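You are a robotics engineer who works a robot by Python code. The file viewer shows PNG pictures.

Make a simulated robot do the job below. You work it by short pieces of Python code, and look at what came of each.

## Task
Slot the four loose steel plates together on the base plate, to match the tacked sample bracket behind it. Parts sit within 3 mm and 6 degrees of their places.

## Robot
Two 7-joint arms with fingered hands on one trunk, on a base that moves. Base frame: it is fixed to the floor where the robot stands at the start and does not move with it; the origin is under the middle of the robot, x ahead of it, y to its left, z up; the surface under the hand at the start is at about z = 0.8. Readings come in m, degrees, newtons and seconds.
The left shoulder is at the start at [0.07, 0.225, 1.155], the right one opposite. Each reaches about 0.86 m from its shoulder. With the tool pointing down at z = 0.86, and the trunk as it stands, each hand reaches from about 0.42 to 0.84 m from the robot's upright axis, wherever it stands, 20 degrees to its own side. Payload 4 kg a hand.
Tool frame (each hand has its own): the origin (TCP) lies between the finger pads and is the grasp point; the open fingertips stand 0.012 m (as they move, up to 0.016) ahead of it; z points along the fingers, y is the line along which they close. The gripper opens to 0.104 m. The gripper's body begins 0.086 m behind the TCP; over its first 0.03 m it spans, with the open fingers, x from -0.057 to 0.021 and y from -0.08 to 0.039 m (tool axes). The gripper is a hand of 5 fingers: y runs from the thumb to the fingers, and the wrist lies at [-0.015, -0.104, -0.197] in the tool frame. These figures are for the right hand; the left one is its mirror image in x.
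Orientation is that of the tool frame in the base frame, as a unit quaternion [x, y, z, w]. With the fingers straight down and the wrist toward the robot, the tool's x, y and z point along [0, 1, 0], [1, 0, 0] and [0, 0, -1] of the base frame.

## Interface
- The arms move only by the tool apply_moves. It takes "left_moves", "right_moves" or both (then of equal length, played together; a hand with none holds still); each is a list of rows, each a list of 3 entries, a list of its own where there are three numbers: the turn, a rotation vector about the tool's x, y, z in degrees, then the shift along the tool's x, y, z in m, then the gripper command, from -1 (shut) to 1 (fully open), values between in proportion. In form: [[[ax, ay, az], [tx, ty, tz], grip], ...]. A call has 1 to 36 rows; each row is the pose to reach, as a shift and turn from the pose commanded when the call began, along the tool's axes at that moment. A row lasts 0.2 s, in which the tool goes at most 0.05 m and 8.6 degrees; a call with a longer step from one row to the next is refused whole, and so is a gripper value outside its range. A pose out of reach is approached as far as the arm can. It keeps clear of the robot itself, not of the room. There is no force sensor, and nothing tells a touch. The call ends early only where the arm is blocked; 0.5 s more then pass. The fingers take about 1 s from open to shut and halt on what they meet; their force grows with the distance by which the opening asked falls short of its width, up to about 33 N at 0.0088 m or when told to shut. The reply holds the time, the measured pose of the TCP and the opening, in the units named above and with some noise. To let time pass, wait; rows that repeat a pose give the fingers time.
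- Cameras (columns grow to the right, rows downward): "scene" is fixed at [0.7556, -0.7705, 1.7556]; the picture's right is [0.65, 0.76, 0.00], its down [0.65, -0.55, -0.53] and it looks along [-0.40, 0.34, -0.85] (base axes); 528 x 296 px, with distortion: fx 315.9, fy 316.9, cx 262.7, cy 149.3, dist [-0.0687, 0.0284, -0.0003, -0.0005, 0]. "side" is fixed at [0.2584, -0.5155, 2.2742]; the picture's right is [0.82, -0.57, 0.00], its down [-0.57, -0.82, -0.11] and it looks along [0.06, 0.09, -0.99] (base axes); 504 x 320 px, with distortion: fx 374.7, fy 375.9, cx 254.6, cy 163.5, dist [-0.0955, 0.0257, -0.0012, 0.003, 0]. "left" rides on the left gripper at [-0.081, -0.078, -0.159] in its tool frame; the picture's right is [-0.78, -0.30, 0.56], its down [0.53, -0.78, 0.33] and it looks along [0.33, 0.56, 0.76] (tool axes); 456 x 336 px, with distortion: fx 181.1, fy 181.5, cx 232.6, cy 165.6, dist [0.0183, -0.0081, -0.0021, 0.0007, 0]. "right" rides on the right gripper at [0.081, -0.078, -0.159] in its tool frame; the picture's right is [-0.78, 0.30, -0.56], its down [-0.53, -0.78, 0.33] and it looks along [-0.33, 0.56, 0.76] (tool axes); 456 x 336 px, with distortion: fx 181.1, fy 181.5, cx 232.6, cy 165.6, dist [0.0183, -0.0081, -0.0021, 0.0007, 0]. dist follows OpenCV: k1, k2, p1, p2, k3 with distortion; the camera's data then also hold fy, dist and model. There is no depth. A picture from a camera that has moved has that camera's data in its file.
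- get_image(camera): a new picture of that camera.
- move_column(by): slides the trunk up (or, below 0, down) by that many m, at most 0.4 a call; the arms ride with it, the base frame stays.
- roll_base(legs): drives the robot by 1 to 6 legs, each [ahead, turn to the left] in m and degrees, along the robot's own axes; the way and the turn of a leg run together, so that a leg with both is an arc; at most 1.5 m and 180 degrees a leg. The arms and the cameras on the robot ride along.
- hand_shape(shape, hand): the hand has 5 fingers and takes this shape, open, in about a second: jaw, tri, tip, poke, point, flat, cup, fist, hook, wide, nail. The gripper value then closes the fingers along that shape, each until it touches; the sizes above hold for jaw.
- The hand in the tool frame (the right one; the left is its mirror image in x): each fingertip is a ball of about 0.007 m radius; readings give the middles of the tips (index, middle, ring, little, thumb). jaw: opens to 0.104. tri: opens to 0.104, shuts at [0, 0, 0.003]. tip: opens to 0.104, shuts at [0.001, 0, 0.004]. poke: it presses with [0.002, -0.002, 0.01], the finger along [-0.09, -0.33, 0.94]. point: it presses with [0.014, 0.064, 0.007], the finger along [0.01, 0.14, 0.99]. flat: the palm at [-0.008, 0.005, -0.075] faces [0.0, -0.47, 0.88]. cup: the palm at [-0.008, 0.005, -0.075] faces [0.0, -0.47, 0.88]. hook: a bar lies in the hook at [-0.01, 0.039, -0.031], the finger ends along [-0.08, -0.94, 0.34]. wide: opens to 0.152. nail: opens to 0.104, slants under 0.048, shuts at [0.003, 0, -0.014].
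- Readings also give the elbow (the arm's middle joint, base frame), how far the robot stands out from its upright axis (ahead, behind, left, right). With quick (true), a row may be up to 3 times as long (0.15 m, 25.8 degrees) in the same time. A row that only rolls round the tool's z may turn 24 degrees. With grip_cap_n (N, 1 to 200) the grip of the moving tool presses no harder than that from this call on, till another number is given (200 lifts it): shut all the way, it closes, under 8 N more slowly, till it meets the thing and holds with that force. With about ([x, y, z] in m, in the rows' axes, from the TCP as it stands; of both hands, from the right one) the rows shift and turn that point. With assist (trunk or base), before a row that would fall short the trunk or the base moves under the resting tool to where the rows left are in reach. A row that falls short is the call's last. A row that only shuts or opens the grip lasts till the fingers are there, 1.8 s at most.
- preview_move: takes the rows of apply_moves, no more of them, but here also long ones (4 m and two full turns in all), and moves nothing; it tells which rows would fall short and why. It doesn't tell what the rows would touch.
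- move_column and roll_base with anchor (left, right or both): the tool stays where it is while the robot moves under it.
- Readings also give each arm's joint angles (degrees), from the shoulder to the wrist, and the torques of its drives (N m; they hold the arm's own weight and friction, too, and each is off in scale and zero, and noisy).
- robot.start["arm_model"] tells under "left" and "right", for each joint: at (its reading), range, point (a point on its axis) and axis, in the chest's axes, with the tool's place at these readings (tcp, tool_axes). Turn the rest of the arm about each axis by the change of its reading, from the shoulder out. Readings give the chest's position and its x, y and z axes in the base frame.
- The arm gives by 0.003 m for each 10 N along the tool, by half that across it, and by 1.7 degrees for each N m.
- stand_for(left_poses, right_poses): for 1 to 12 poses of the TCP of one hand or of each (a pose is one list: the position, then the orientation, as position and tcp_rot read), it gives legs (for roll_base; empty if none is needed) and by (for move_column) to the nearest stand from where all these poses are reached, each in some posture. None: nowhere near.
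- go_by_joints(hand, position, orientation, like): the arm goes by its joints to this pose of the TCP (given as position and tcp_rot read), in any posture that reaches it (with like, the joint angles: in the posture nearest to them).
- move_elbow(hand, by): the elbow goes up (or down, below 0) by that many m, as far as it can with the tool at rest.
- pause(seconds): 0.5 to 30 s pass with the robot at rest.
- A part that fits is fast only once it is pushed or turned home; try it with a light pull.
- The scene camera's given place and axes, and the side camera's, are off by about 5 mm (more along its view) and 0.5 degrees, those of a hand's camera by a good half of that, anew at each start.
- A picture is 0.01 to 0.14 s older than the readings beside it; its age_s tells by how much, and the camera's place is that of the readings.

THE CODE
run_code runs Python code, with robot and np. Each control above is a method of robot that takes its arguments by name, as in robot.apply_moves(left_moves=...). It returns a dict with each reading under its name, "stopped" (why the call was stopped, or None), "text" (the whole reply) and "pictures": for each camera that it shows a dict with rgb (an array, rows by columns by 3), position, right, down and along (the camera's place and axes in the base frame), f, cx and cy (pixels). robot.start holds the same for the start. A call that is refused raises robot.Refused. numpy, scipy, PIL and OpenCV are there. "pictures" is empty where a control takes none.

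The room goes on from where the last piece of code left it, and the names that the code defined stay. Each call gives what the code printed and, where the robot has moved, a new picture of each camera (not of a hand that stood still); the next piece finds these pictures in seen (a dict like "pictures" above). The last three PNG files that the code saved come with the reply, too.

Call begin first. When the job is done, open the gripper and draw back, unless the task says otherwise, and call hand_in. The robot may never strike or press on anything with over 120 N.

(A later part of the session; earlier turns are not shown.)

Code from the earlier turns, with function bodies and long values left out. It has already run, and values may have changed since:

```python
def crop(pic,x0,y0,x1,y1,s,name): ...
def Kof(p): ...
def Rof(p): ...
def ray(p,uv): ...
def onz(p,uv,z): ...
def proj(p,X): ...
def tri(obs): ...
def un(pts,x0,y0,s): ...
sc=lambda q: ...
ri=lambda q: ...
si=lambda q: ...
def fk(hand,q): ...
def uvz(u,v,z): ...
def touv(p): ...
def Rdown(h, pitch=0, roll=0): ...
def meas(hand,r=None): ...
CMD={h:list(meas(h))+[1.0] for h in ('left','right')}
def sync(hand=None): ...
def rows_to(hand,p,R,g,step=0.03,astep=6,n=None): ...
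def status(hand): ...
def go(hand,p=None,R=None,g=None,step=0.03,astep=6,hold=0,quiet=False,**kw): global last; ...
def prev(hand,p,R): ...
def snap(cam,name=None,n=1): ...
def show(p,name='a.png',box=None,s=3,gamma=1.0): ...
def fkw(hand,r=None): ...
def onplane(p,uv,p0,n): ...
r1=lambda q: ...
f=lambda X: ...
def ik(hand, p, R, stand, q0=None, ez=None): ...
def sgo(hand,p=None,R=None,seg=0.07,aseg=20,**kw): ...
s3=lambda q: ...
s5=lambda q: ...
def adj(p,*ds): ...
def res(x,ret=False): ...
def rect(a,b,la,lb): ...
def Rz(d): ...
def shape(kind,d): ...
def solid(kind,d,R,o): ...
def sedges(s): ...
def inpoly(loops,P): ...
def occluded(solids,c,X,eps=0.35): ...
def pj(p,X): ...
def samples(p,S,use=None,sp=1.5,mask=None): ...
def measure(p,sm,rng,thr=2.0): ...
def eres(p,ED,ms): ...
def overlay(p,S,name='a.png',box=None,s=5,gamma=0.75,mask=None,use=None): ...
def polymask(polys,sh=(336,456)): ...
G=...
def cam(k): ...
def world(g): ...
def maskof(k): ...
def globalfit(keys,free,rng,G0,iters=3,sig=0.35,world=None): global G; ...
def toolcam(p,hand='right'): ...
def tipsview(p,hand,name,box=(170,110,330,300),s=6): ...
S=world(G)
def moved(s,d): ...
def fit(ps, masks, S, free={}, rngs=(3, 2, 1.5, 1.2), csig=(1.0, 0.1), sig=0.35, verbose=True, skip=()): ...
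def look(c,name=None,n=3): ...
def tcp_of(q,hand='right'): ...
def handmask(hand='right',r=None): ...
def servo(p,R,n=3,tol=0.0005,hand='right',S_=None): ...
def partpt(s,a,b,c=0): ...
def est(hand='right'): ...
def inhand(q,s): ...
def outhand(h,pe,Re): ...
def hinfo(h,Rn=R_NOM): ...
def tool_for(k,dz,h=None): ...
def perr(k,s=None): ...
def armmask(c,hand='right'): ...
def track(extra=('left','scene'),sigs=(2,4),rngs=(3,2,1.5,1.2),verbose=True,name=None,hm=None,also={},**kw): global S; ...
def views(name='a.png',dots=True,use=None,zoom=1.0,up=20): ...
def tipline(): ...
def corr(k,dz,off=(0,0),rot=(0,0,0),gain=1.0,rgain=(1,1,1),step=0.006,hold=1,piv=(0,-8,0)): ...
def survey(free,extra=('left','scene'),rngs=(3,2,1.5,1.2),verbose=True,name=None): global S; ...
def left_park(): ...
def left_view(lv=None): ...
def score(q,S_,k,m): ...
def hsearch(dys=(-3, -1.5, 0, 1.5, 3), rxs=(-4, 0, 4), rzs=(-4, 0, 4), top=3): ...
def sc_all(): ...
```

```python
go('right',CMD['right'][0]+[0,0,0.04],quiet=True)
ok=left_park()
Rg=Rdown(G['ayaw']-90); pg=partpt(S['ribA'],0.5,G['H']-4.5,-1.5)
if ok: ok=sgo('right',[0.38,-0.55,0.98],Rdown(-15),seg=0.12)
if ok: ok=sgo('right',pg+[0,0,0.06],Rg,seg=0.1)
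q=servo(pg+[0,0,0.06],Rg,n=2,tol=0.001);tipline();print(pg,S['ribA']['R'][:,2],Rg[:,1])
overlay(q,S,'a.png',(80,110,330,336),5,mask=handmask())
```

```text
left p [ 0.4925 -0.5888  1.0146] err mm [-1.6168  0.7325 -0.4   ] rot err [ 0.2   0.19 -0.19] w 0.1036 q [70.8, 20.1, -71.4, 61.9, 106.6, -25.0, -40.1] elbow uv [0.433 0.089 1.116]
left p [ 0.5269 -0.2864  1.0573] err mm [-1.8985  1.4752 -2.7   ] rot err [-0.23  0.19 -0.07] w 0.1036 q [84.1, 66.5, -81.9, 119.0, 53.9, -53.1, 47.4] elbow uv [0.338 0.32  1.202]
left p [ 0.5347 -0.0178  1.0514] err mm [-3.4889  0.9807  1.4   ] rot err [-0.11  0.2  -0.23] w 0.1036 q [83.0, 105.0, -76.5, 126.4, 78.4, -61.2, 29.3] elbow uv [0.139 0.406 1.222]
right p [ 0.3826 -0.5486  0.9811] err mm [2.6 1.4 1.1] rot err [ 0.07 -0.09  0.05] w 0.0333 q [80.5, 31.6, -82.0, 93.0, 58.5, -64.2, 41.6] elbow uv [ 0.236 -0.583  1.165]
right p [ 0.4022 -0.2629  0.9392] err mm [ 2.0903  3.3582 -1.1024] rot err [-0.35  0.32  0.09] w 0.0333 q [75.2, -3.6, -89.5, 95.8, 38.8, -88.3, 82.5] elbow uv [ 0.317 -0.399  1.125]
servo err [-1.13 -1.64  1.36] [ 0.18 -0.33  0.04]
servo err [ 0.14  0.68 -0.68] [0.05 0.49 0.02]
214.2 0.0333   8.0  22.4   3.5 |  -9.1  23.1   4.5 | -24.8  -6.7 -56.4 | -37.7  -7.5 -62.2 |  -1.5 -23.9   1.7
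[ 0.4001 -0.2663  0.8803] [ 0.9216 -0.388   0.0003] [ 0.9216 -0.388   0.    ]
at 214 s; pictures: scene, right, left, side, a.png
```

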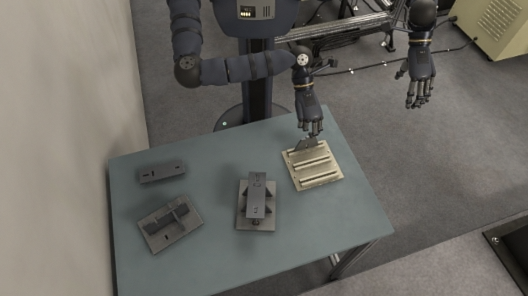

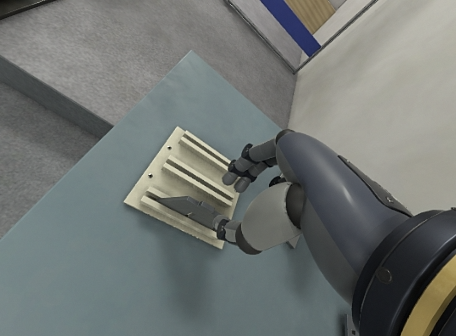

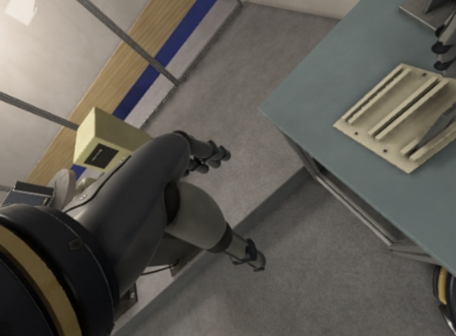

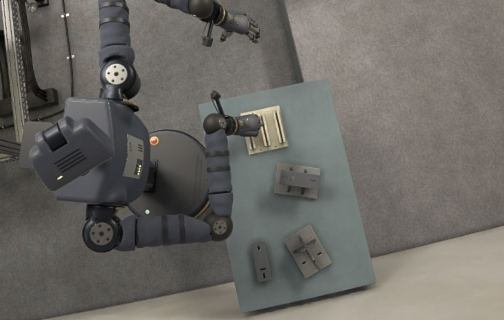

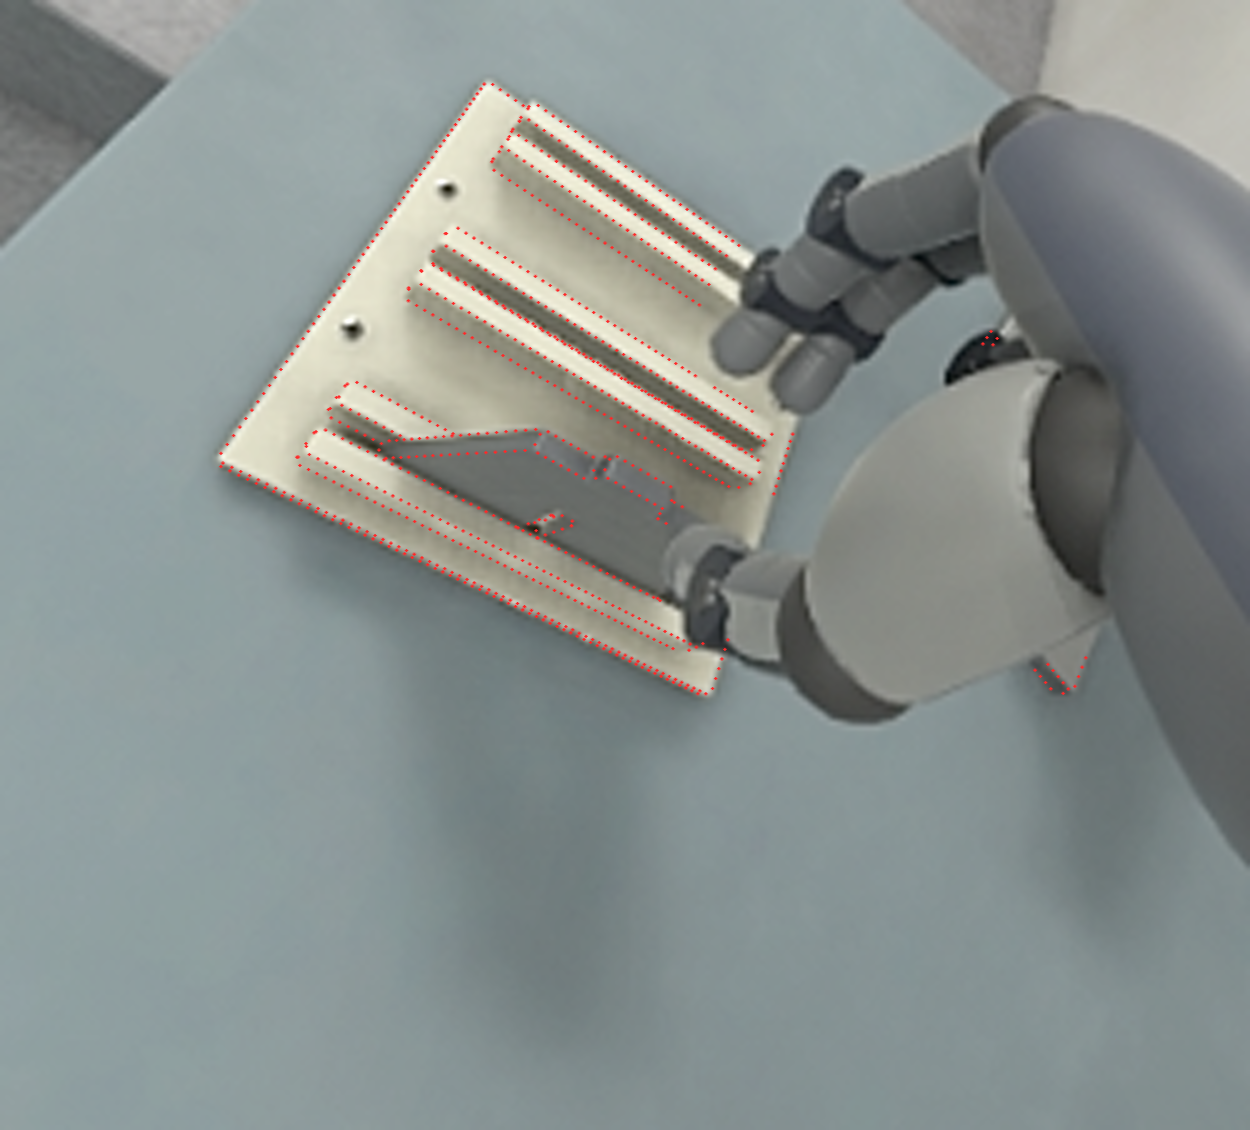

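```python
pg=partpt(S['ribA'],0.3,G['H']-4.5,2.0)
go('right',pg+[0,0,0.02],Rg,step=0.012,quiet=True)
go('right',pg,Rg,step=0.008,hold=1)
q=servo(pg,Rg,n=3,tol=0.0008);tipline()
go('right',g=-0.72,hold=1,quiet=True);tipline()
go('right',g=-1,hold=2,grip_cap_n=20);tipline()
S['ribA']['piv']=np.array([0,62,0])
HELD={'name':'ribA','h':inhand(q,S['ribA'])};hinfo(HELD['h'])
p0=CMD['right'][0].copy()
go('right',p0+[0,0,0.012],step=0.004);tipline()
hsearch(dys=(-1.5,0,1.5),rxs=(-2,2),rzs=(-3,3))
track(extra=());views('b.png',zoom=1.1,up=35)
```

```text
right p [ 0.4021 -0.2661  0.8791] err mm [-1.1578  1.7007 -1.2036] rot err [-0.51 -0.06  0.15] w 0.0333 q [68.3, -3.3, -92.7, 92.4, 31.4, -84.1, 82.2] elbow uv [ 0.304 -0.399  1.084]
servo err [ 0.53 -0.94  0.24] [0.46 0.03 0.04]
servo err [0.35 0.01 0.06] [-0.24 -0.09  0.03]
217.1 0.0333   8.0  22.4   3.5 |  -9.1  23.1   4.5 | -24.8  -6.7 -56.4 | -37.7  -7.5 -62.2 |  -1.5 -23.9   1.7
218.6 0.0125   7.9  14.2   3.4 |  -8.1  14.2   3.6 | -25.1  -7.7 -55.5 | -36.2  -7.6 -62.0 |   0.4 -14.8   2.6
right p [ 0.4031 -0.2686  0.8794] err mm [-0.6911  0.1403 -1.1424] rot err [-0.11  0.07 -0.05] w 0.0001 q [68.2, -2.9, -92.4, 92.5, 31.7, -83.6, 82.1] elbow uv [ 0.304 -0.404  1.085]
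219.9 0.0001   9.9   7.2   5.2 |  -7.2   6.8   4.5 | -25.4  -7.0 -59.9 | -35.9  -6.9 -66.3 |   0.5  -7.2   2.6
in hand o [-0.43 -1.46 65.64] rot(tool axes) [-0.19 -0.24 -0.03]
right p [ 0.4031 -0.2672  0.8905] err mm [-0.6911  1.5403 -2.0424] rot err [-0.11  0.07 -0.05] w 0.0001 q [69.0, -2.9, -91.2, 93.1, 32.7, -84.7, 81.6] elbow uv [ 0.306 -0.402  1.092]
221.0 0.0001   9.9   7.2   5.2 |  -7.2   6.8   4.5 | -25.4  -3.9 -65.8 | -36.8  -5.1 -71.5 |   0.5  -7.2   2.6
[0.6, 0.57, 0.55, 0.54, 0.5, 0.49, 0.47, 0.47, 0.33, 0.33, 0.3, 0.28]
in hand o [-1.3  -1.87 66.12] rot(tool axes) [ 1.72 -1.09 -0.93]
res {'rack:ri': (248, 0.22), 'ribA:ri': (115, 0.1)}
  ribA moved [-0.38  0.37 -0.17  2.24  1.41 -0.7 ] sd [0.54 1.   1.51 0.97 0.47 0.55]
  right cam [ 0.08 -0.06 -0.08 -0.02 -0.01  0.02] sd [0.45 0.39 0.28 0.08 0.09 0.07]
in hand o [ 0.55 -4.66 66.27] rot(tool axes) [ 3.87  0.45 -0.29]
at 221 s; pictures: scene, right, side, b.png
```

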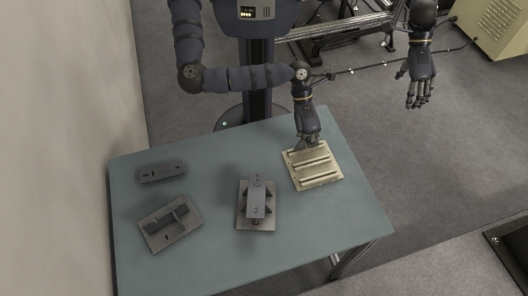

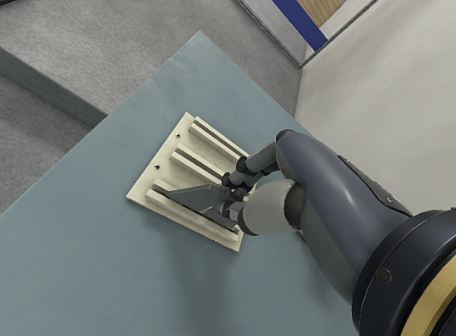

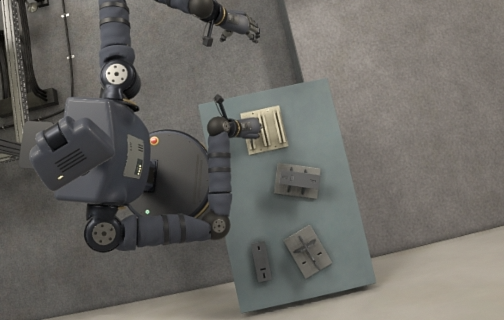

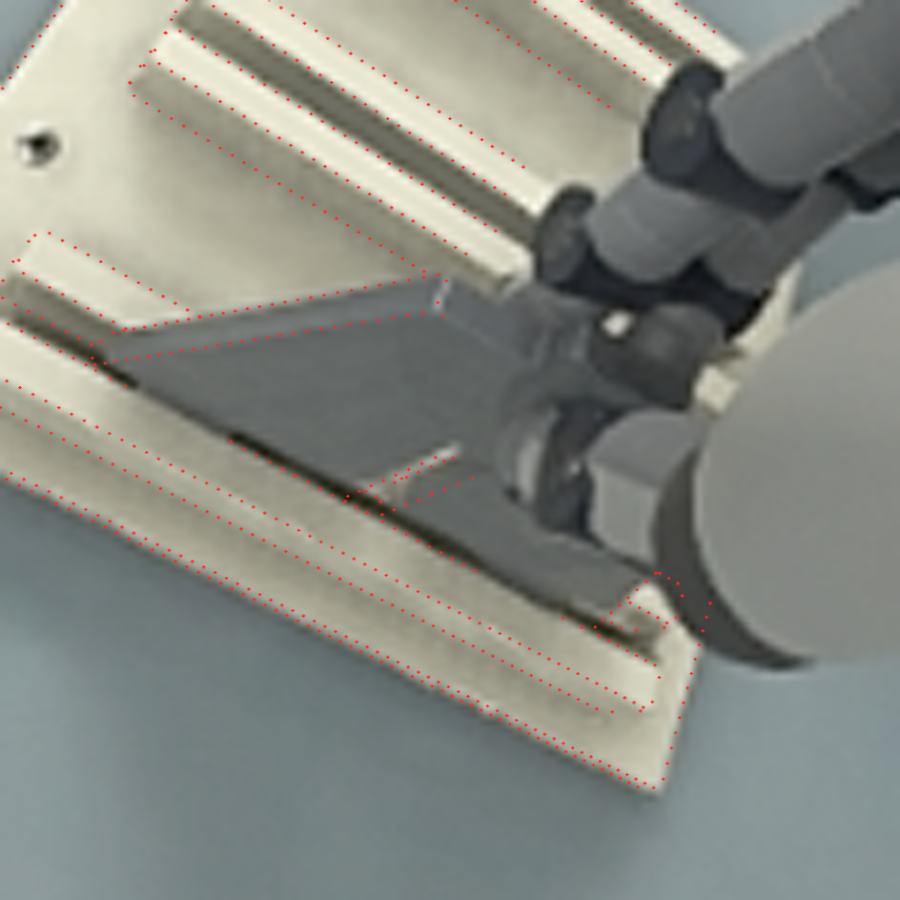

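```python
go('right',p0+[0,0,0.03],step=0.006,quiet=True);tipline()
hsearch(dys=(0,),rxs=(-3,0,3,6),rzs=(-3,3))
track(extra=());views('a.png',zoom=1.1,up=35);print(sc_all())
if HELD['h']['o'][2]<68.5 and sc_all()[0]>0.45:
    go('right',p0+[0,0,0.12],step=0.018,quiet=True);tipline()
    hsearch(dys=(0,),rxs=(-3,0,3),rzs=(-3,3))
    track(extra=('left',));views('b.png',zoom=1.1,up=35);print(sc_all())
```

```text
222.2 0.0001   9.9   7.2   5.2 |  -7.2   6.8   4.5 | -25.4  -3.9 -65.8 | -36.8  -5.1 -71.5 |   0.5  -7.2   2.6
[0.6, 0.51, 0.46, 0.39, 0.39, 0.31, 0.3, 0.25]
in hand o [-0.97 -2.46 66.51] rot(tool axes) [ 2.56 -0.48 -4.39]
res {'rack:ri': (242, 0.22), 'ribA:ri': (129, 0.17), 'sbase:ri': (10, 0.12)}
  ribA moved [ 0.25 -0.65 -0.07  0.85  0.22  0.28] sd [0.57 1.   1.59 0.88 0.46 0.56]
  right cam [ 0.02 -0.01  0.   -0.   -0.   -0.  ] sd [0.47 0.41 0.28 0.08 0.08 0.06]
in hand o [-0.73 -2.56 66.56] rot(tool axes) [ 3.06  0.23 -4.69]
[0.62]
223.7 0.0001   9.9   7.2   5.2 |  -7.2   6.8   4.5 | -25.4  -3.9 -65.8 | -36.8  -5.1 -71.5 |   0.5  -7.2   2.6
[0.65, 0.65, 0.65, 0.65, 0.3, 0.24]
in hand o [-0.91 -2.52 66.61] rot(tool axes) [ 3.04  0.2  -4.26]
res {'rack:le': (238, 0.37), 'rack:ri': (200, 0.11), 'ribA:le': (35, 0.09), 'ribA:ri': (130, 0.14), 'sA:le': (20, 0.16), 'sB:le': (17, 0.26), 'sbase:le': (82, 0.27), 'sbase:ri': (22, 0.05), 'top:ri': (50, 0.21)}
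  ribA moved [-0.24  0.33  1.18  0.19  0.01  0.3 ] sd [0.46 0.8  1.01 0.67 0.38 0.32]
  right cam [-0.03  0.11 -0.    0.01  0.01  0.01] sd [0.53 0.43 0.37 0.06 0.07 0.05]
  left cam [-0.19 -0.14 -0.25  0.1   0.08  0.01] sd [0.64 0.55 0.56 0.06 0.07 0.06]
in hand o [-0.48 -2.92 65.4 ] rot(tool axes) [ 3.14  0.37 -4.57]
[0.66, 0.54]
at 224 s; pictures: scene, right, side, a.png, b.png
```

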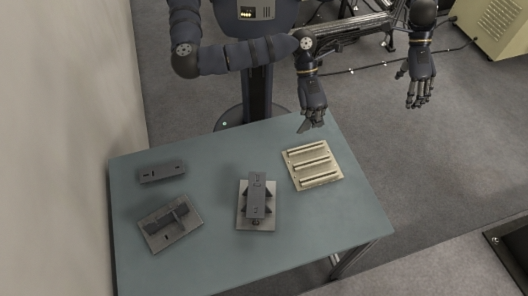

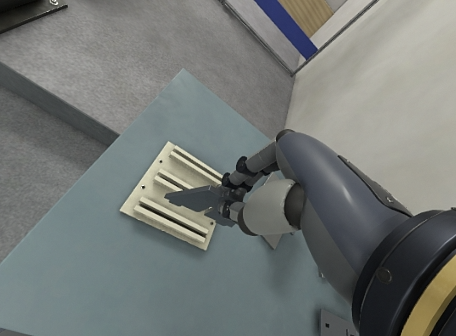

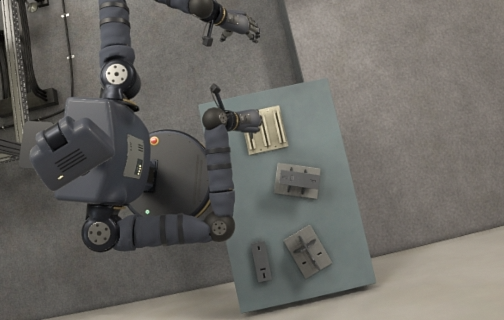

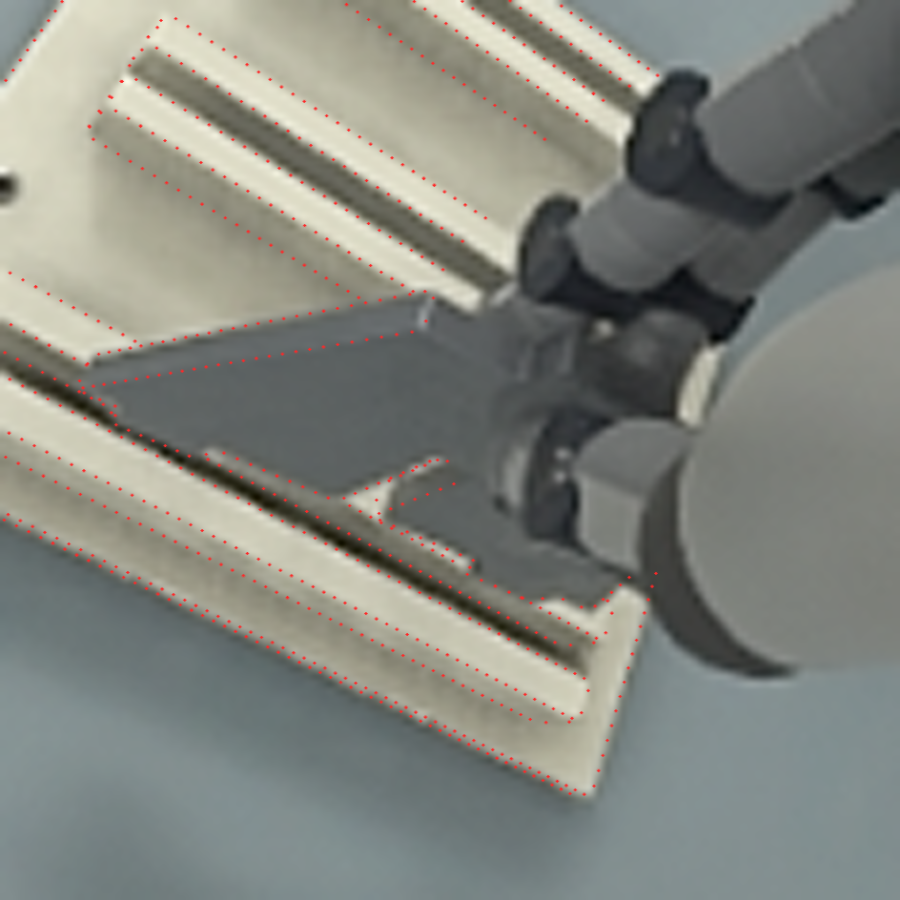

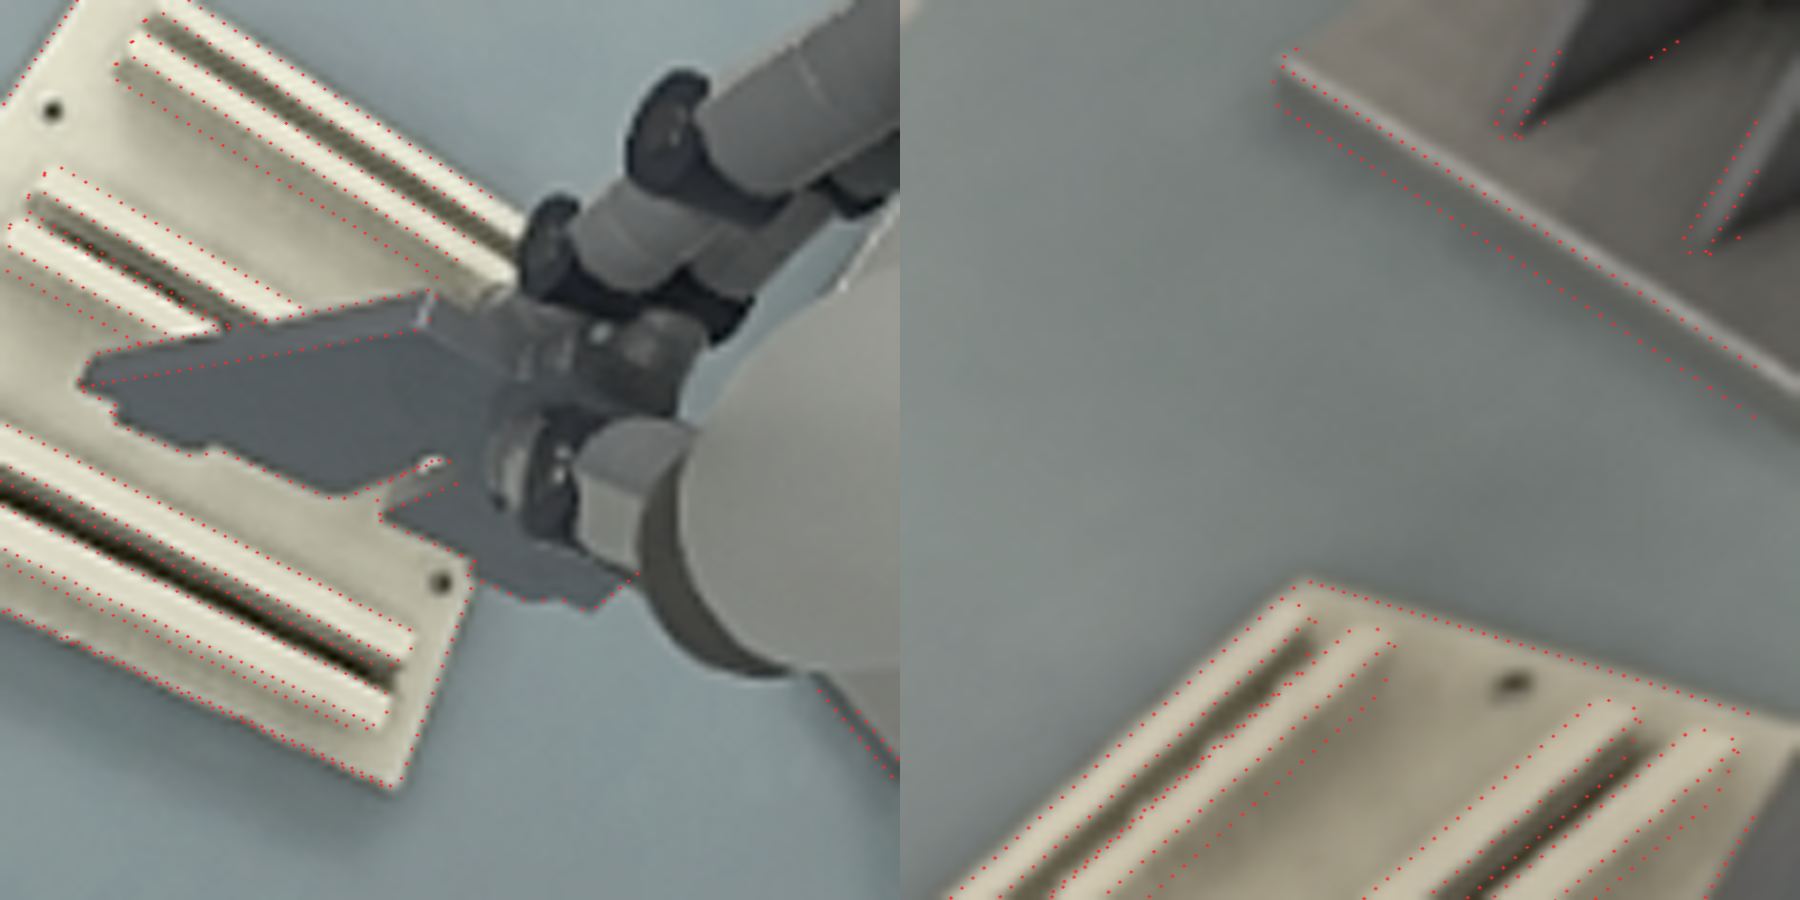

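```python
p,R=tool_for('ribA',120)
ok=sgo('right',[0.35,-0.55,1.0],Rdown(-55),step=0.025,astep=4,seg=0.16,aseg=40)
if ok: ok=sgo('right',p,R,step=0.025,astep=4,seg=0.14,aseg=30)
tipline()
if ok: ok=left_view()
hsearch(dys=(0,),rxs=(-3,0,3),rzs=(-4,0,4))
track();perr('ribA');views(zoom=0.7,up=0);tipline();print(sc_all())
```

```text
right p [ 0.3491 -0.55    1.0025] err mm [-0.9  0.   2.5] rot err [-0.14  0.07  0.02] w 0.0001 q [82.2, 27.4, -82.4, 99.5, 46.6, -92.7, 85.0] elbow uv [ 0.255 -0.567  1.172]
right p [ 0.3203 -0.8042  0.9977] err mm [1.2102 0.6826 1.458 ] rot err [-0.2   0.09  0.1 ] w 0.0001 q [84.3, 24.3, -81.7, 53.5, 42.0, -91.0, 88.3] elbow uv [ 0.27  -0.553  1.183]
230.6 0.0001   2.6   7.1   3.3 |  -8.0   8.3   3.3 | -25.4  -3.9 -65.8 | -36.8  -5.1 -71.5 |  -3.6  -8.8   3.6
left p [ 0.5261 -0.2898  1.058 ] err mm [-2.6985 -1.9248 -2.    ] rot err [ 0.27  0.1  -0.13] w 0.1036 q [79.2, 65.5, -76.0, 119.0, 53.6, -55.5, 45.9] elbow uv [0.339 0.319 1.19 ]
left p [ 0.4925 -0.5881  1.0044] err mm [-1.6168  1.4325 -0.6   ] rot err [ 0.08 -0.24 -0.05] w 0.1036 q [69.0, 19.8, -70.7, 61.3, 106.6, -24.4, -42.3] elbow uv [0.431 0.09  1.112]
left p [ 0.4929 -0.5881  0.9531] err mm [-1.2168  1.4325 -1.9   ] rot err [ 0.08 -0.24 -0.05] w 0.1036 q [63.8, 17.3, -67.4, 56.7, 110.6, -24.3, -52.8] elbow uv [0.42  0.076 1.082]
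[0.58, 0.44, 0.35, 0.35, 0.35, 0.34, 0.27, 0.22, 0.13]
in hand o [-4.56 -4.08 66.38] rot(tool axes) [ 3.14 -2.    0.84]
res {'base:le': (246, 0.19), 'base:ri': (351, 0.21), 'base:sc': (169, 0.16), 'ribA:le': (158, 0.16), 'ribA:ri': (129, 0.16), 'ribA:sc': (31, 0.21), 'ribB:le': (113, 0.33), 'ribB:ri': (92, 0.28), 'ribB:sc': (31, 0.38), 'sA:le': (51, 0.27), 'sB:le': (56, 0.25), 'sbase:le': (24, 0.14), 'spine:le': (126, 0.18), 'spine:ri': (143, 0.21), 'spine:sc': (58, 0.22), 'sspine:le': (86, 0.36), 'stop:le': (351, 0.33), 'top:le': (5, 0.38), 'top:ri': (196, 0.13), 'top:sc': (18, 0.27)}
  ribA moved [ 1.5   0.57 -0.13 -0.65  1.05 -0.15] sd [0.35 0.43 0.34 0.37 0.35 0.39]
  right cam [-0.3  -0.35 -0.04 -0.04  0.04 -0.04] sd [0.42 0.4  0.45 0.07 0.07 0.07]
  left cam [ 0.   -0.06 -0.08  0.   -0.    0.02] sd [0.23 0.24 0.2  0.05 0.04 0.05]
in hand o [-4.37 -4.08 66.49] rot(tool axes) [ 2.3  -2.87  0.98]
ribA off target (base axes) o [  0.49   2.48 120.5 ] rot [ 3.21  0.89 -5.53]
   pt(34,-8) [ -2.9    3.15 118.64]
   pt(-34,-8) [  3.67   2.73 122.39]
   pt(0,0) [  0.49   2.48 120.5 ]
238.4 0.0001   5.9   6.1   4.8 | -12.8   5.5   3.0 | -25.4  -3.9 -65.8 | -36.8  -5.1 -71.5 |  -4.2  -9.1   2.7
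[0.58, 0.73, 0.24]
at 238 s; pictures: scene, right, left, side, a.png
```

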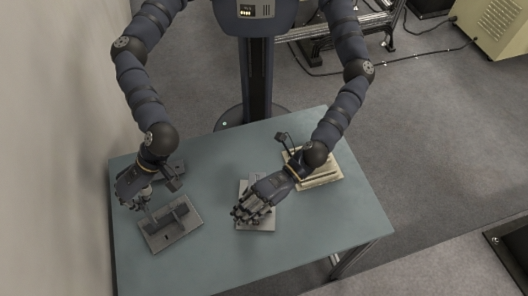

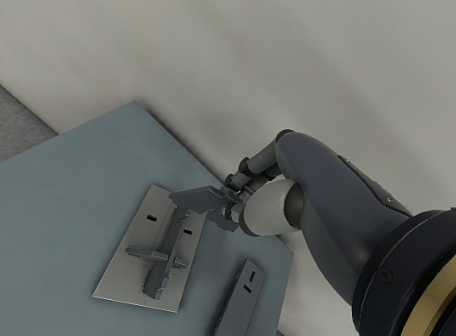

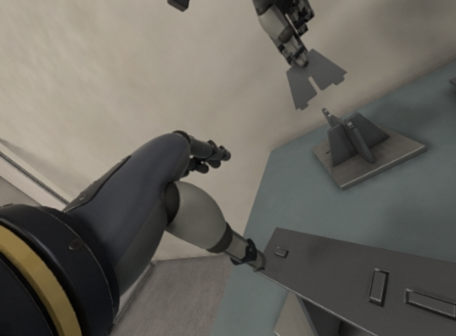

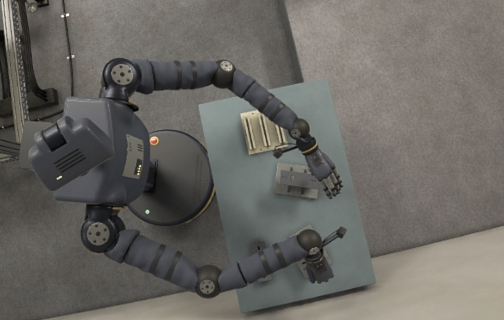

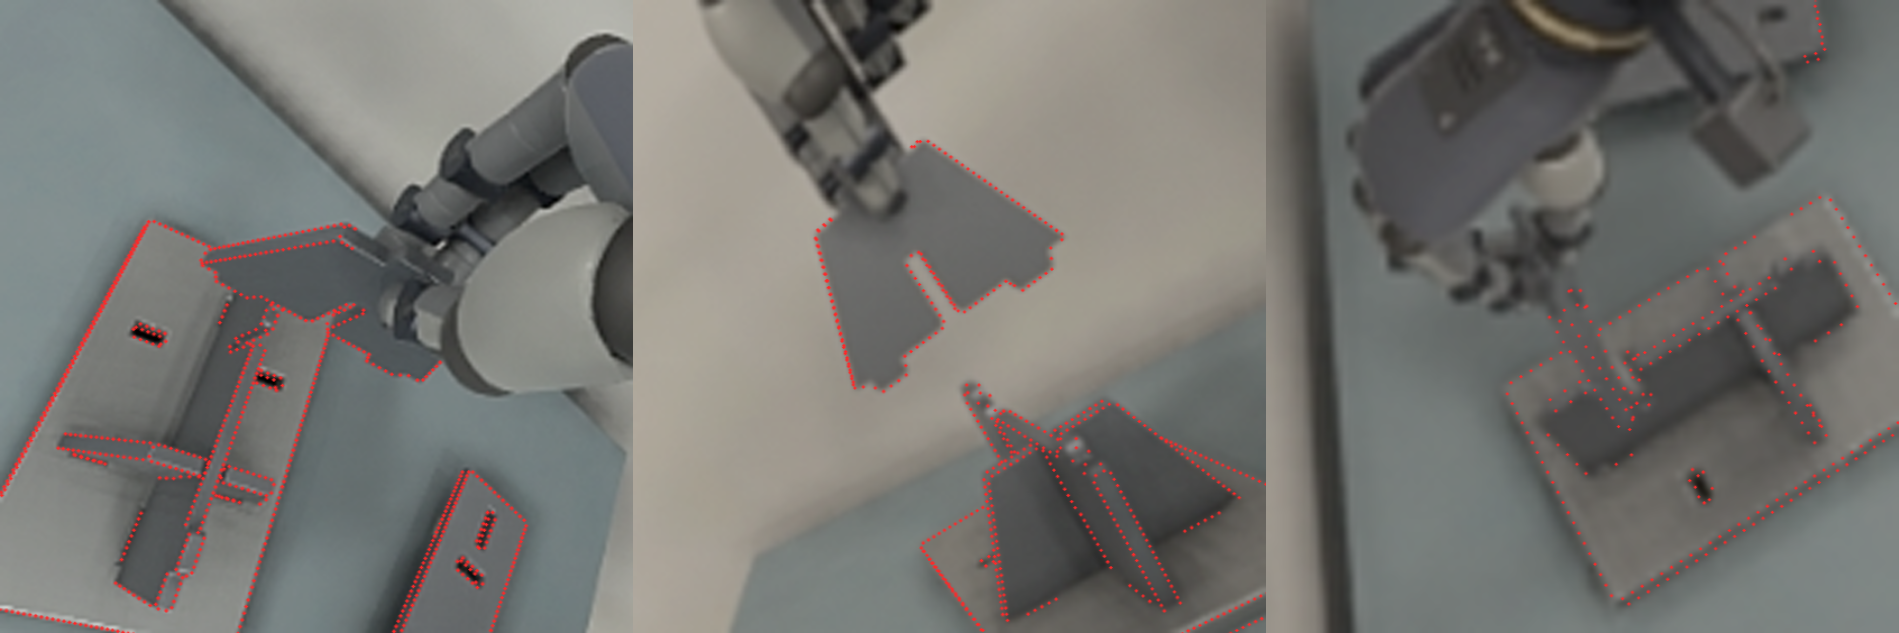

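```python
def trk(k):
    track(verbose=False);s=sc_all()
    if s[0]<0.42:
        print('low score',s);hsearch(dys=(0,),rxs=(-3,0,3),rzs=(-4,0,4));track(verbose=False);s=sc_all()
    o,rv=perr(k);print(s);return o,rv
for dz in (90,75):
    corr('ribA',dz,off=(-0.3,0.1),piv=(0,0,0),step=0.012);o,rv=trk('ribA')
views(zoom=0.9,up=15);tipline()
```

```text
in hand o [ 0.46 -6.02 64.02] rot(tool axes) [ 3.3  -0.09  0.86]
low score [0.17, 0.36, 0.22]
[0.64, 0.55, 0.23, 0.21, 0.2, 0.19, 0.17, 0.16, 0.16]
in hand o [-1.22 -1.95 66.07] rot(tool axes) [ 0.79 -2.59  7.58]
in hand o [-1.03 -1.96 65.95] rot(tool axes) [ 0.73 -2.78  7.55]
ribA off target (base axes) o [-1.73 -1.48 89.64] rot [-0.23  1.19 -7.12]
   pt(34,-8) [-6.11 -1.24 89.82]
   pt(-34,-8) [ 2.32 -1.77 89.47]
   pt(0,0) [-1.73 -1.48 89.64]
[0.63, 0.8, 0.31]
in hand o [ 1.85 -3.31 65.56] rot(tool axes) [ 1.65 -1.24  0.63]
ribA off target (base axes) o [ 1.21 -4.   75.5 ] rot [-1.55 -0.84  7.12]
   pt(34,-8) [ 5.55 -3.94 76.45]
   pt(-34,-8) [-2.87 -4.48 74.56]
   pt(0,0) [ 1.21 -4.   75.5 ]
[0.64, 0.45, 0.3]
241.2 0.0001   5.6   6.5   5.1 | -10.1   7.1   3.5 | -25.4  -3.9 -65.8 | -36.8  -5.1 -71.5 |  -1.6  -7.7   2.4
at 241 s; pictures: scene, right, side, a.png
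```

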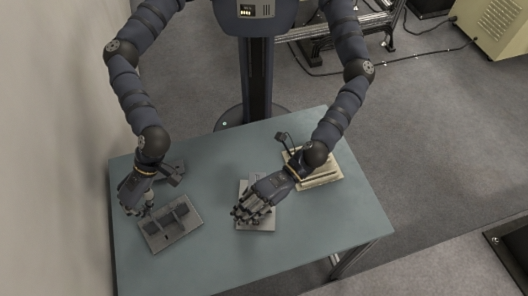

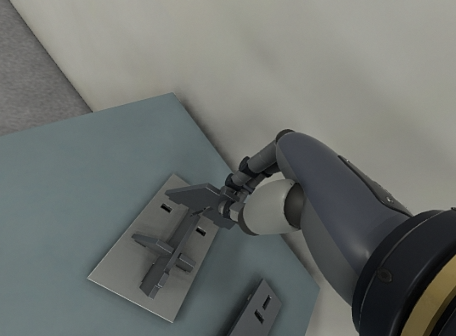

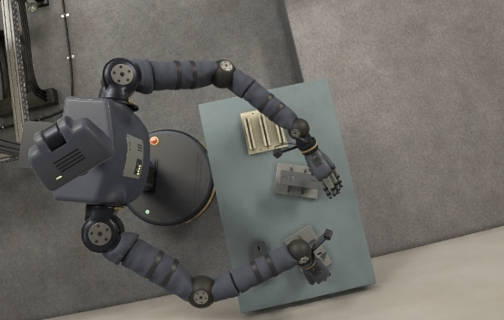

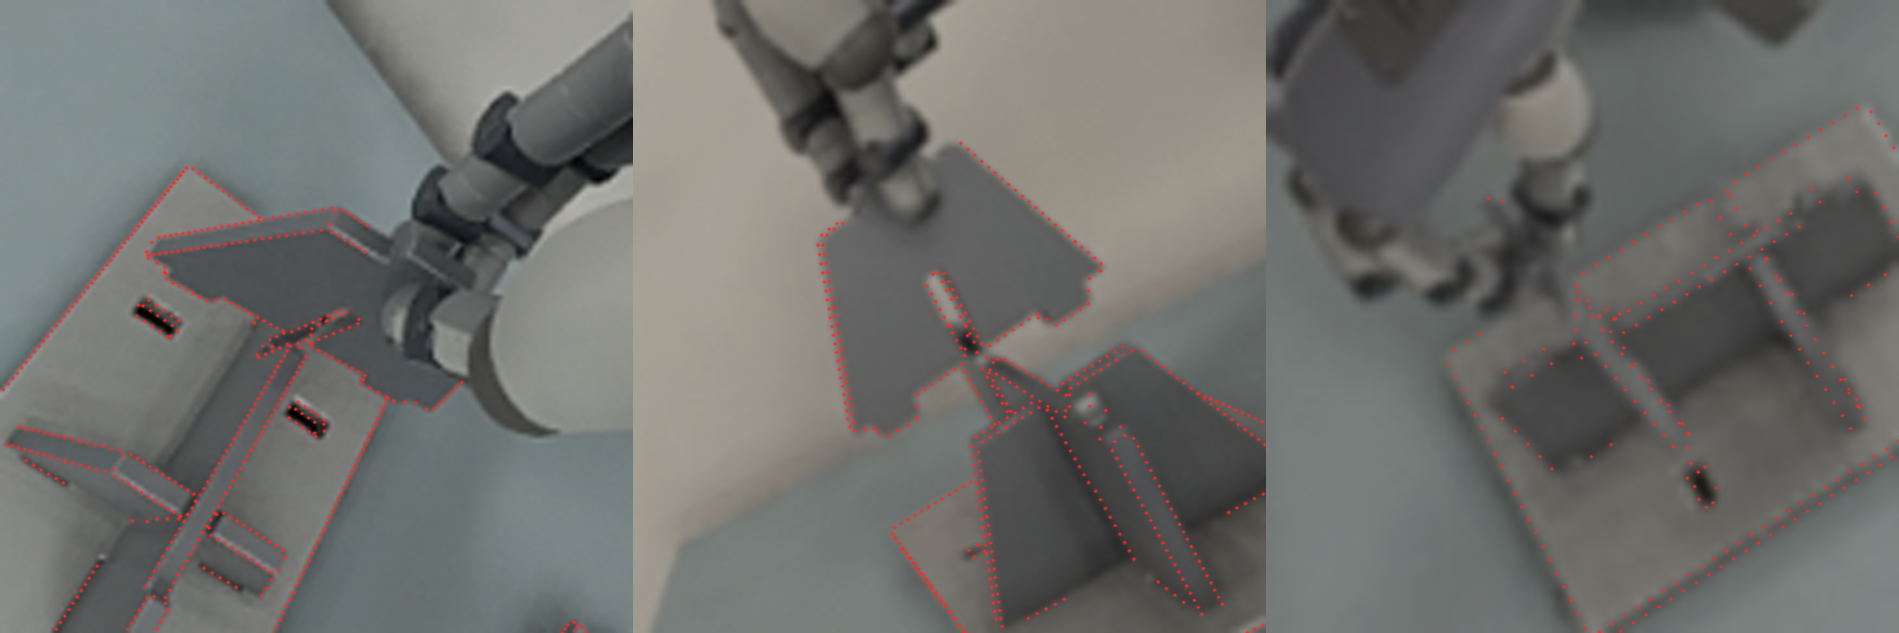

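```python
go('right',hold=2,grip_cap_n=9,quiet=True);tipline();trk('ribA')
for i in range(3):
    corr('ribA',74,off=(-0.3,0.1),piv=(0,0,0),step=0.012,gain=0.8,rgain=(0.7,0.7,0.6));o,rv=trk('ribA');tipline()
```

```text
242.2 0.0001   9.0   4.6   3.8 |  -7.8   9.3   4.1 | -25.4  -3.9 -65.8 | -36.8  -5.1 -71.5 |  -3.3  -8.5   3.5
in hand o [ 0.09 -3.66 66.15] rot(tool axes) [ 3.   -3.82 -2.25]
low score [0.13, 0.24, 0.16]
[0.3, 0.28, 0.27, 0.23, 0.19, 0.14, 0.13, 0.09, 0.08]
in hand o [ 0.71 -4.61 65.46] rot(tool axes) [ 4.42 -1.78 -6.58]
in hand o [ 3.47 -4.46 66.41] rot(tool axes) [ 5.31  0.36 -9.64]
ribA off target (base axes) o [ 2.61 -5.54 74.69] rot [-2.83 -4.31 17.48]
   pt(34,-8) [13.4  -4.23 76.76]
   pt(-34,-8) [-6.88 -7.45 72.69]
   pt(0,0) [ 2.61 -5.54 74.69]
[0.25, 0.32, 0.35]
in hand o [ 4.08 -5.63 66.34] rot(tool axes) [  4.27   1.51 -11.93]
ribA off target (base axes) o [ 2.71 -1.54 74.1 ] rot [-1.5  -0.45  9.49]
   pt(34,-8) [ 8.39 -1.27 75.01]
   pt(-34,-8) [-2.81 -2.22 73.2 ]
   pt(0,0) [ 2.71 -1.54 74.1 ]
[0.57, 0.45, 0.55]
243.7 0.0001   9.0   6.3   3.6 |  -8.5   8.5   3.9 | -25.4  -3.9 -65.8 | -36.8  -5.1 -71.5 |  -3.0  -9.4   3.7
in hand o [ 4.23 -6.17 66.49] rot(tool axes) [ 3.79  0.96 -9.47]
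ribA off target (base axes) o [ 0.72 -1.37 73.13] rot [-0.02  0.33  1.45]
   pt(34,-8) [ 1.54 -1.36 73.14]
   pt(-34,-8) [-0.18 -1.38 73.12]
   pt(0,0) [ 0.72 -1.37 73.13]
[0.63, 0.47, 0.24]
244.8 0.0001   9.0   6.3   3.6 |  -8.5   8.5   3.9 | -25.4  -3.9 -65.8 | -36.8  -5.1 -71.5 |  -0.8  -8.9   2.7
in hand o [ 4.12 -5.85 66.21] rot(tool axes) [ 3.39  0.83 -9.24]
ribA off target (base axes) o [-0.45  0.37 75.21] rot [0.17 0.68 0.15]
   pt(34,-8) [-0.46  0.39 75.11]
   pt(-34,-8) [-0.64  0.39 75.31]
   pt(0,0) [-0.45  0.37 75.21]
[0.62, 0.47, 0.25]
245.3 0.0001   9.0   6.3   3.6 |  -8.5   8.5   3.9 | -25.4  -3.9 -65.8 | -36.8  -5.1 -71.5 |  -0.8  -8.9   2.7
at 245 s; pictures: scene, right, side
```

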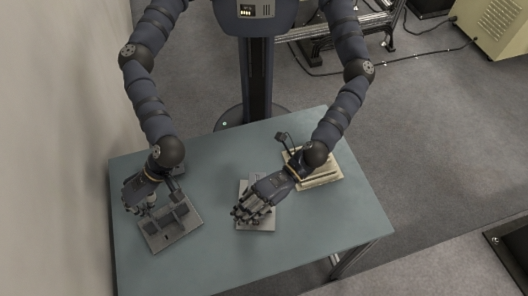

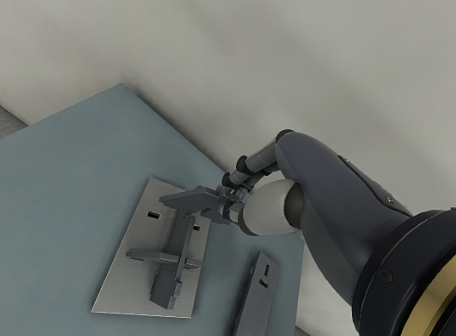

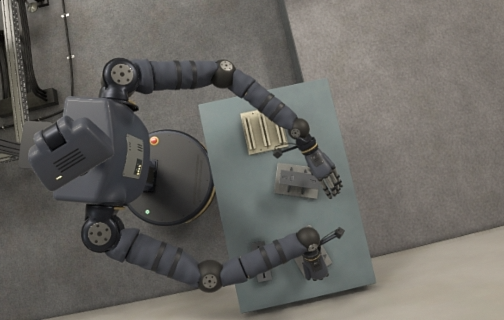

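```python
for dz in (60,41):
    corr('ribA',dz,off=(-0.3,0.1),piv=(0,0,0),step=0.008,gain=0.7,rgain=(0.6,0.6,0.6));o,rv=trk('ribA');tipline()
    if abs(o[2]-dz)>2.5 or np.abs(o[:2]).max()>1.8: break
views(zoom=1.0,up=25);status('right')
```

```text
in hand o [ 3.6  -6.12 66.46] rot(tool axes) [ 3.73 -0.07 -7.65]
ribA off target (base axes) o [-0.53  1.15 59.87] rot [ 0.79 -0.22 -1.43]
   pt(34,-8) [-1.34  1.27 59.4 ]
   pt(-34,-8) [ 0.36  1.24 60.34]
   pt(0,0) [-0.53  1.15 59.87]
[0.64, 0.46, 0.28]
246.5 0.0001   9.0   6.3   3.6 |  -7.8   9.0   3.7 | -25.4  -3.9 -65.8 | -36.8  -5.1 -71.5 |   0.0  -9.3   2.6
in hand o [ 3.4  -5.82 66.99] rot(tool axes) [ 3.71 -0.39 -6.51]
ribA off target (base axes) o [-0.42  1.97 41.71] rot [ 0.7   0.04 -2.08]
   pt(34,-8) [-1.66  2.1  41.29]
   pt(-34,-8) [ 0.81  2.04 42.12]
   pt(0,0) [-0.42  1.97 41.71]
[0.64, 0.43, 0.29]
247.9 0.0001   9.0   6.3   3.6 |  -7.8   9.0   3.7 | -25.4  -3.9 -65.8 | -36.8  -5.1 -71.5 |   0.0  -9.3   2.6
right p [ 0.3112 -0.8056  0.9196] err mm [-1.5565  0.8738  2.0816] rot err [-0.21 -0.03 -0.29] w 0.0001 q [76.4, 22.3, -81.9, 49.4, 37.6, -86.1, 95.2] elbow uv [ 0.268 -0.543  1.144]
at 248 s; pictures: scene, right, side, a.png
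```

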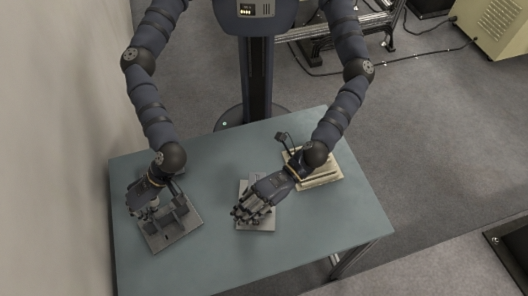

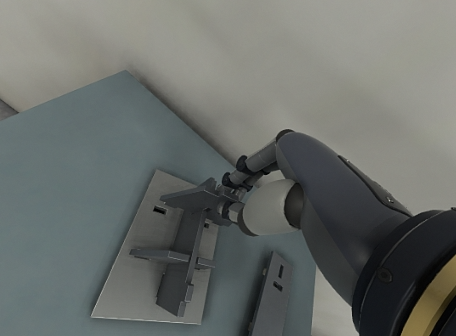

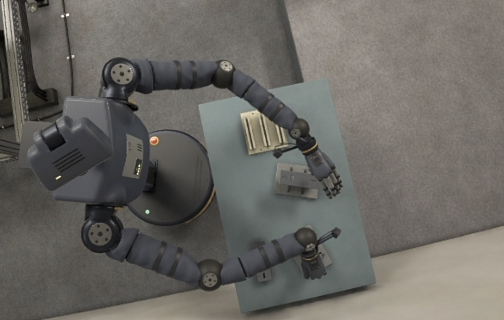

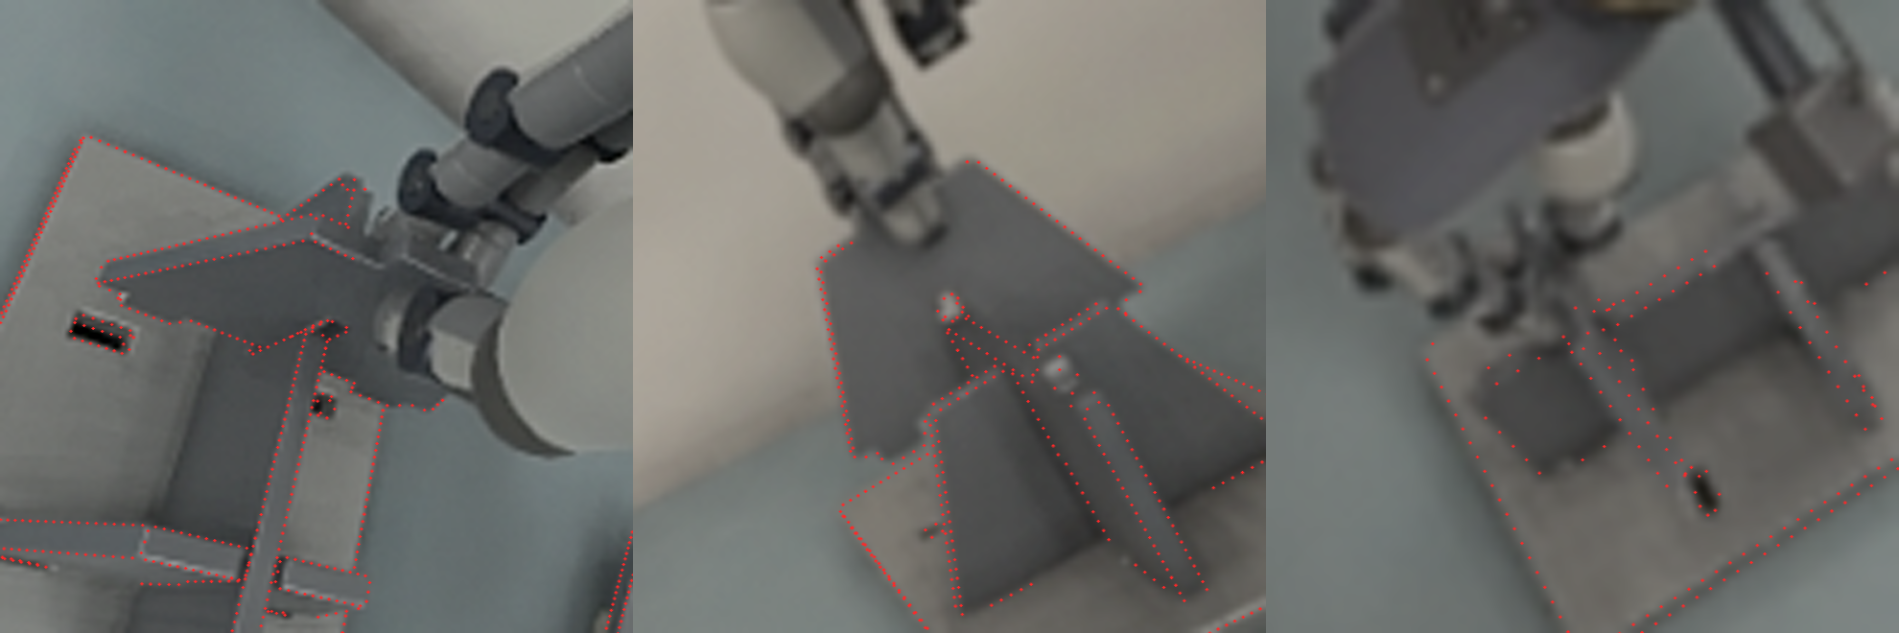

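```python
for i in range(3):
    corr('ribA',38,off=(-0.3,0.1),piv=(0,0,0),step=0.008,gain=0.9,rgain=(0.7,0.7,0.7));o,rv=trk('ribA');tipline()
    if np.abs(o[:2]-[-0.3,0.1]).max()<0.8: break
if np.abs(o[:2]-[-0.3,0.1]).max()<1.0:
    corr('ribA',26,off=(-0.3,0.1),piv=(0,0,0),step=0.005,gain=0.7,rgain=(0.6,0.6,0.7));o,rv=trk('ribA');tipline()
views(zoom=1.0,up=30);status('right')
```

```text
in hand o [ 3.32 -5.52 67.45] rot(tool axes) [ 3.57 -0.34 -6.31]
ribA off target (base axes) o [-0.55  0.63 38.26] rot [-0.02  0.05 -0.8 ]
   pt(34,-8) [-1.03  0.63 38.27]
   pt(-34,-8) [-0.08  0.63 38.25]
   pt(0,0) [-0.55  0.63 38.26]
[0.64, 0.39, 0.25]
248.6 0.0001   9.0   6.3   3.6 |  -7.8   9.0   3.7 | -25.4  -3.9 -65.8 | -36.8  -5.1 -71.5 |   0.0  -9.3   2.6
in hand o [ 2.87 -4.32 67.94] rot(tool axes) [ 2.9  -1.15 -3.17]
ribA off target (base axes) o [-0.99  0.14 24.02] rot [ 0.78  0.64 -3.49]
   pt(34,-8) [-3.15  0.32 23.57]
   pt(-34,-8) [ 0.99  0.19 24.47]
   pt(0,0) [-0.99  0.14 24.02]
[0.64, 0.43, 0.29]
249.9 0.0001   9.7   7.3   4.6 |  -8.1   7.9   4.1 | -25.4  -3.9 -65.8 | -36.8  -5.1 -71.5 |   1.0  -9.5   3.6
right p [ 0.3134 -0.8043  0.9036] err mm [-0.9126  2.2205  2.0838] rot err [-0.18 -0.07 -0.34] w 0.0001 q [74.7, 22.6, -81.9, 49.4, 36.8, -83.2, 94.9] elbow uv [ 0.263 -0.539  1.135]
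at 250 s; pictures: scene, right, side, a.png
```

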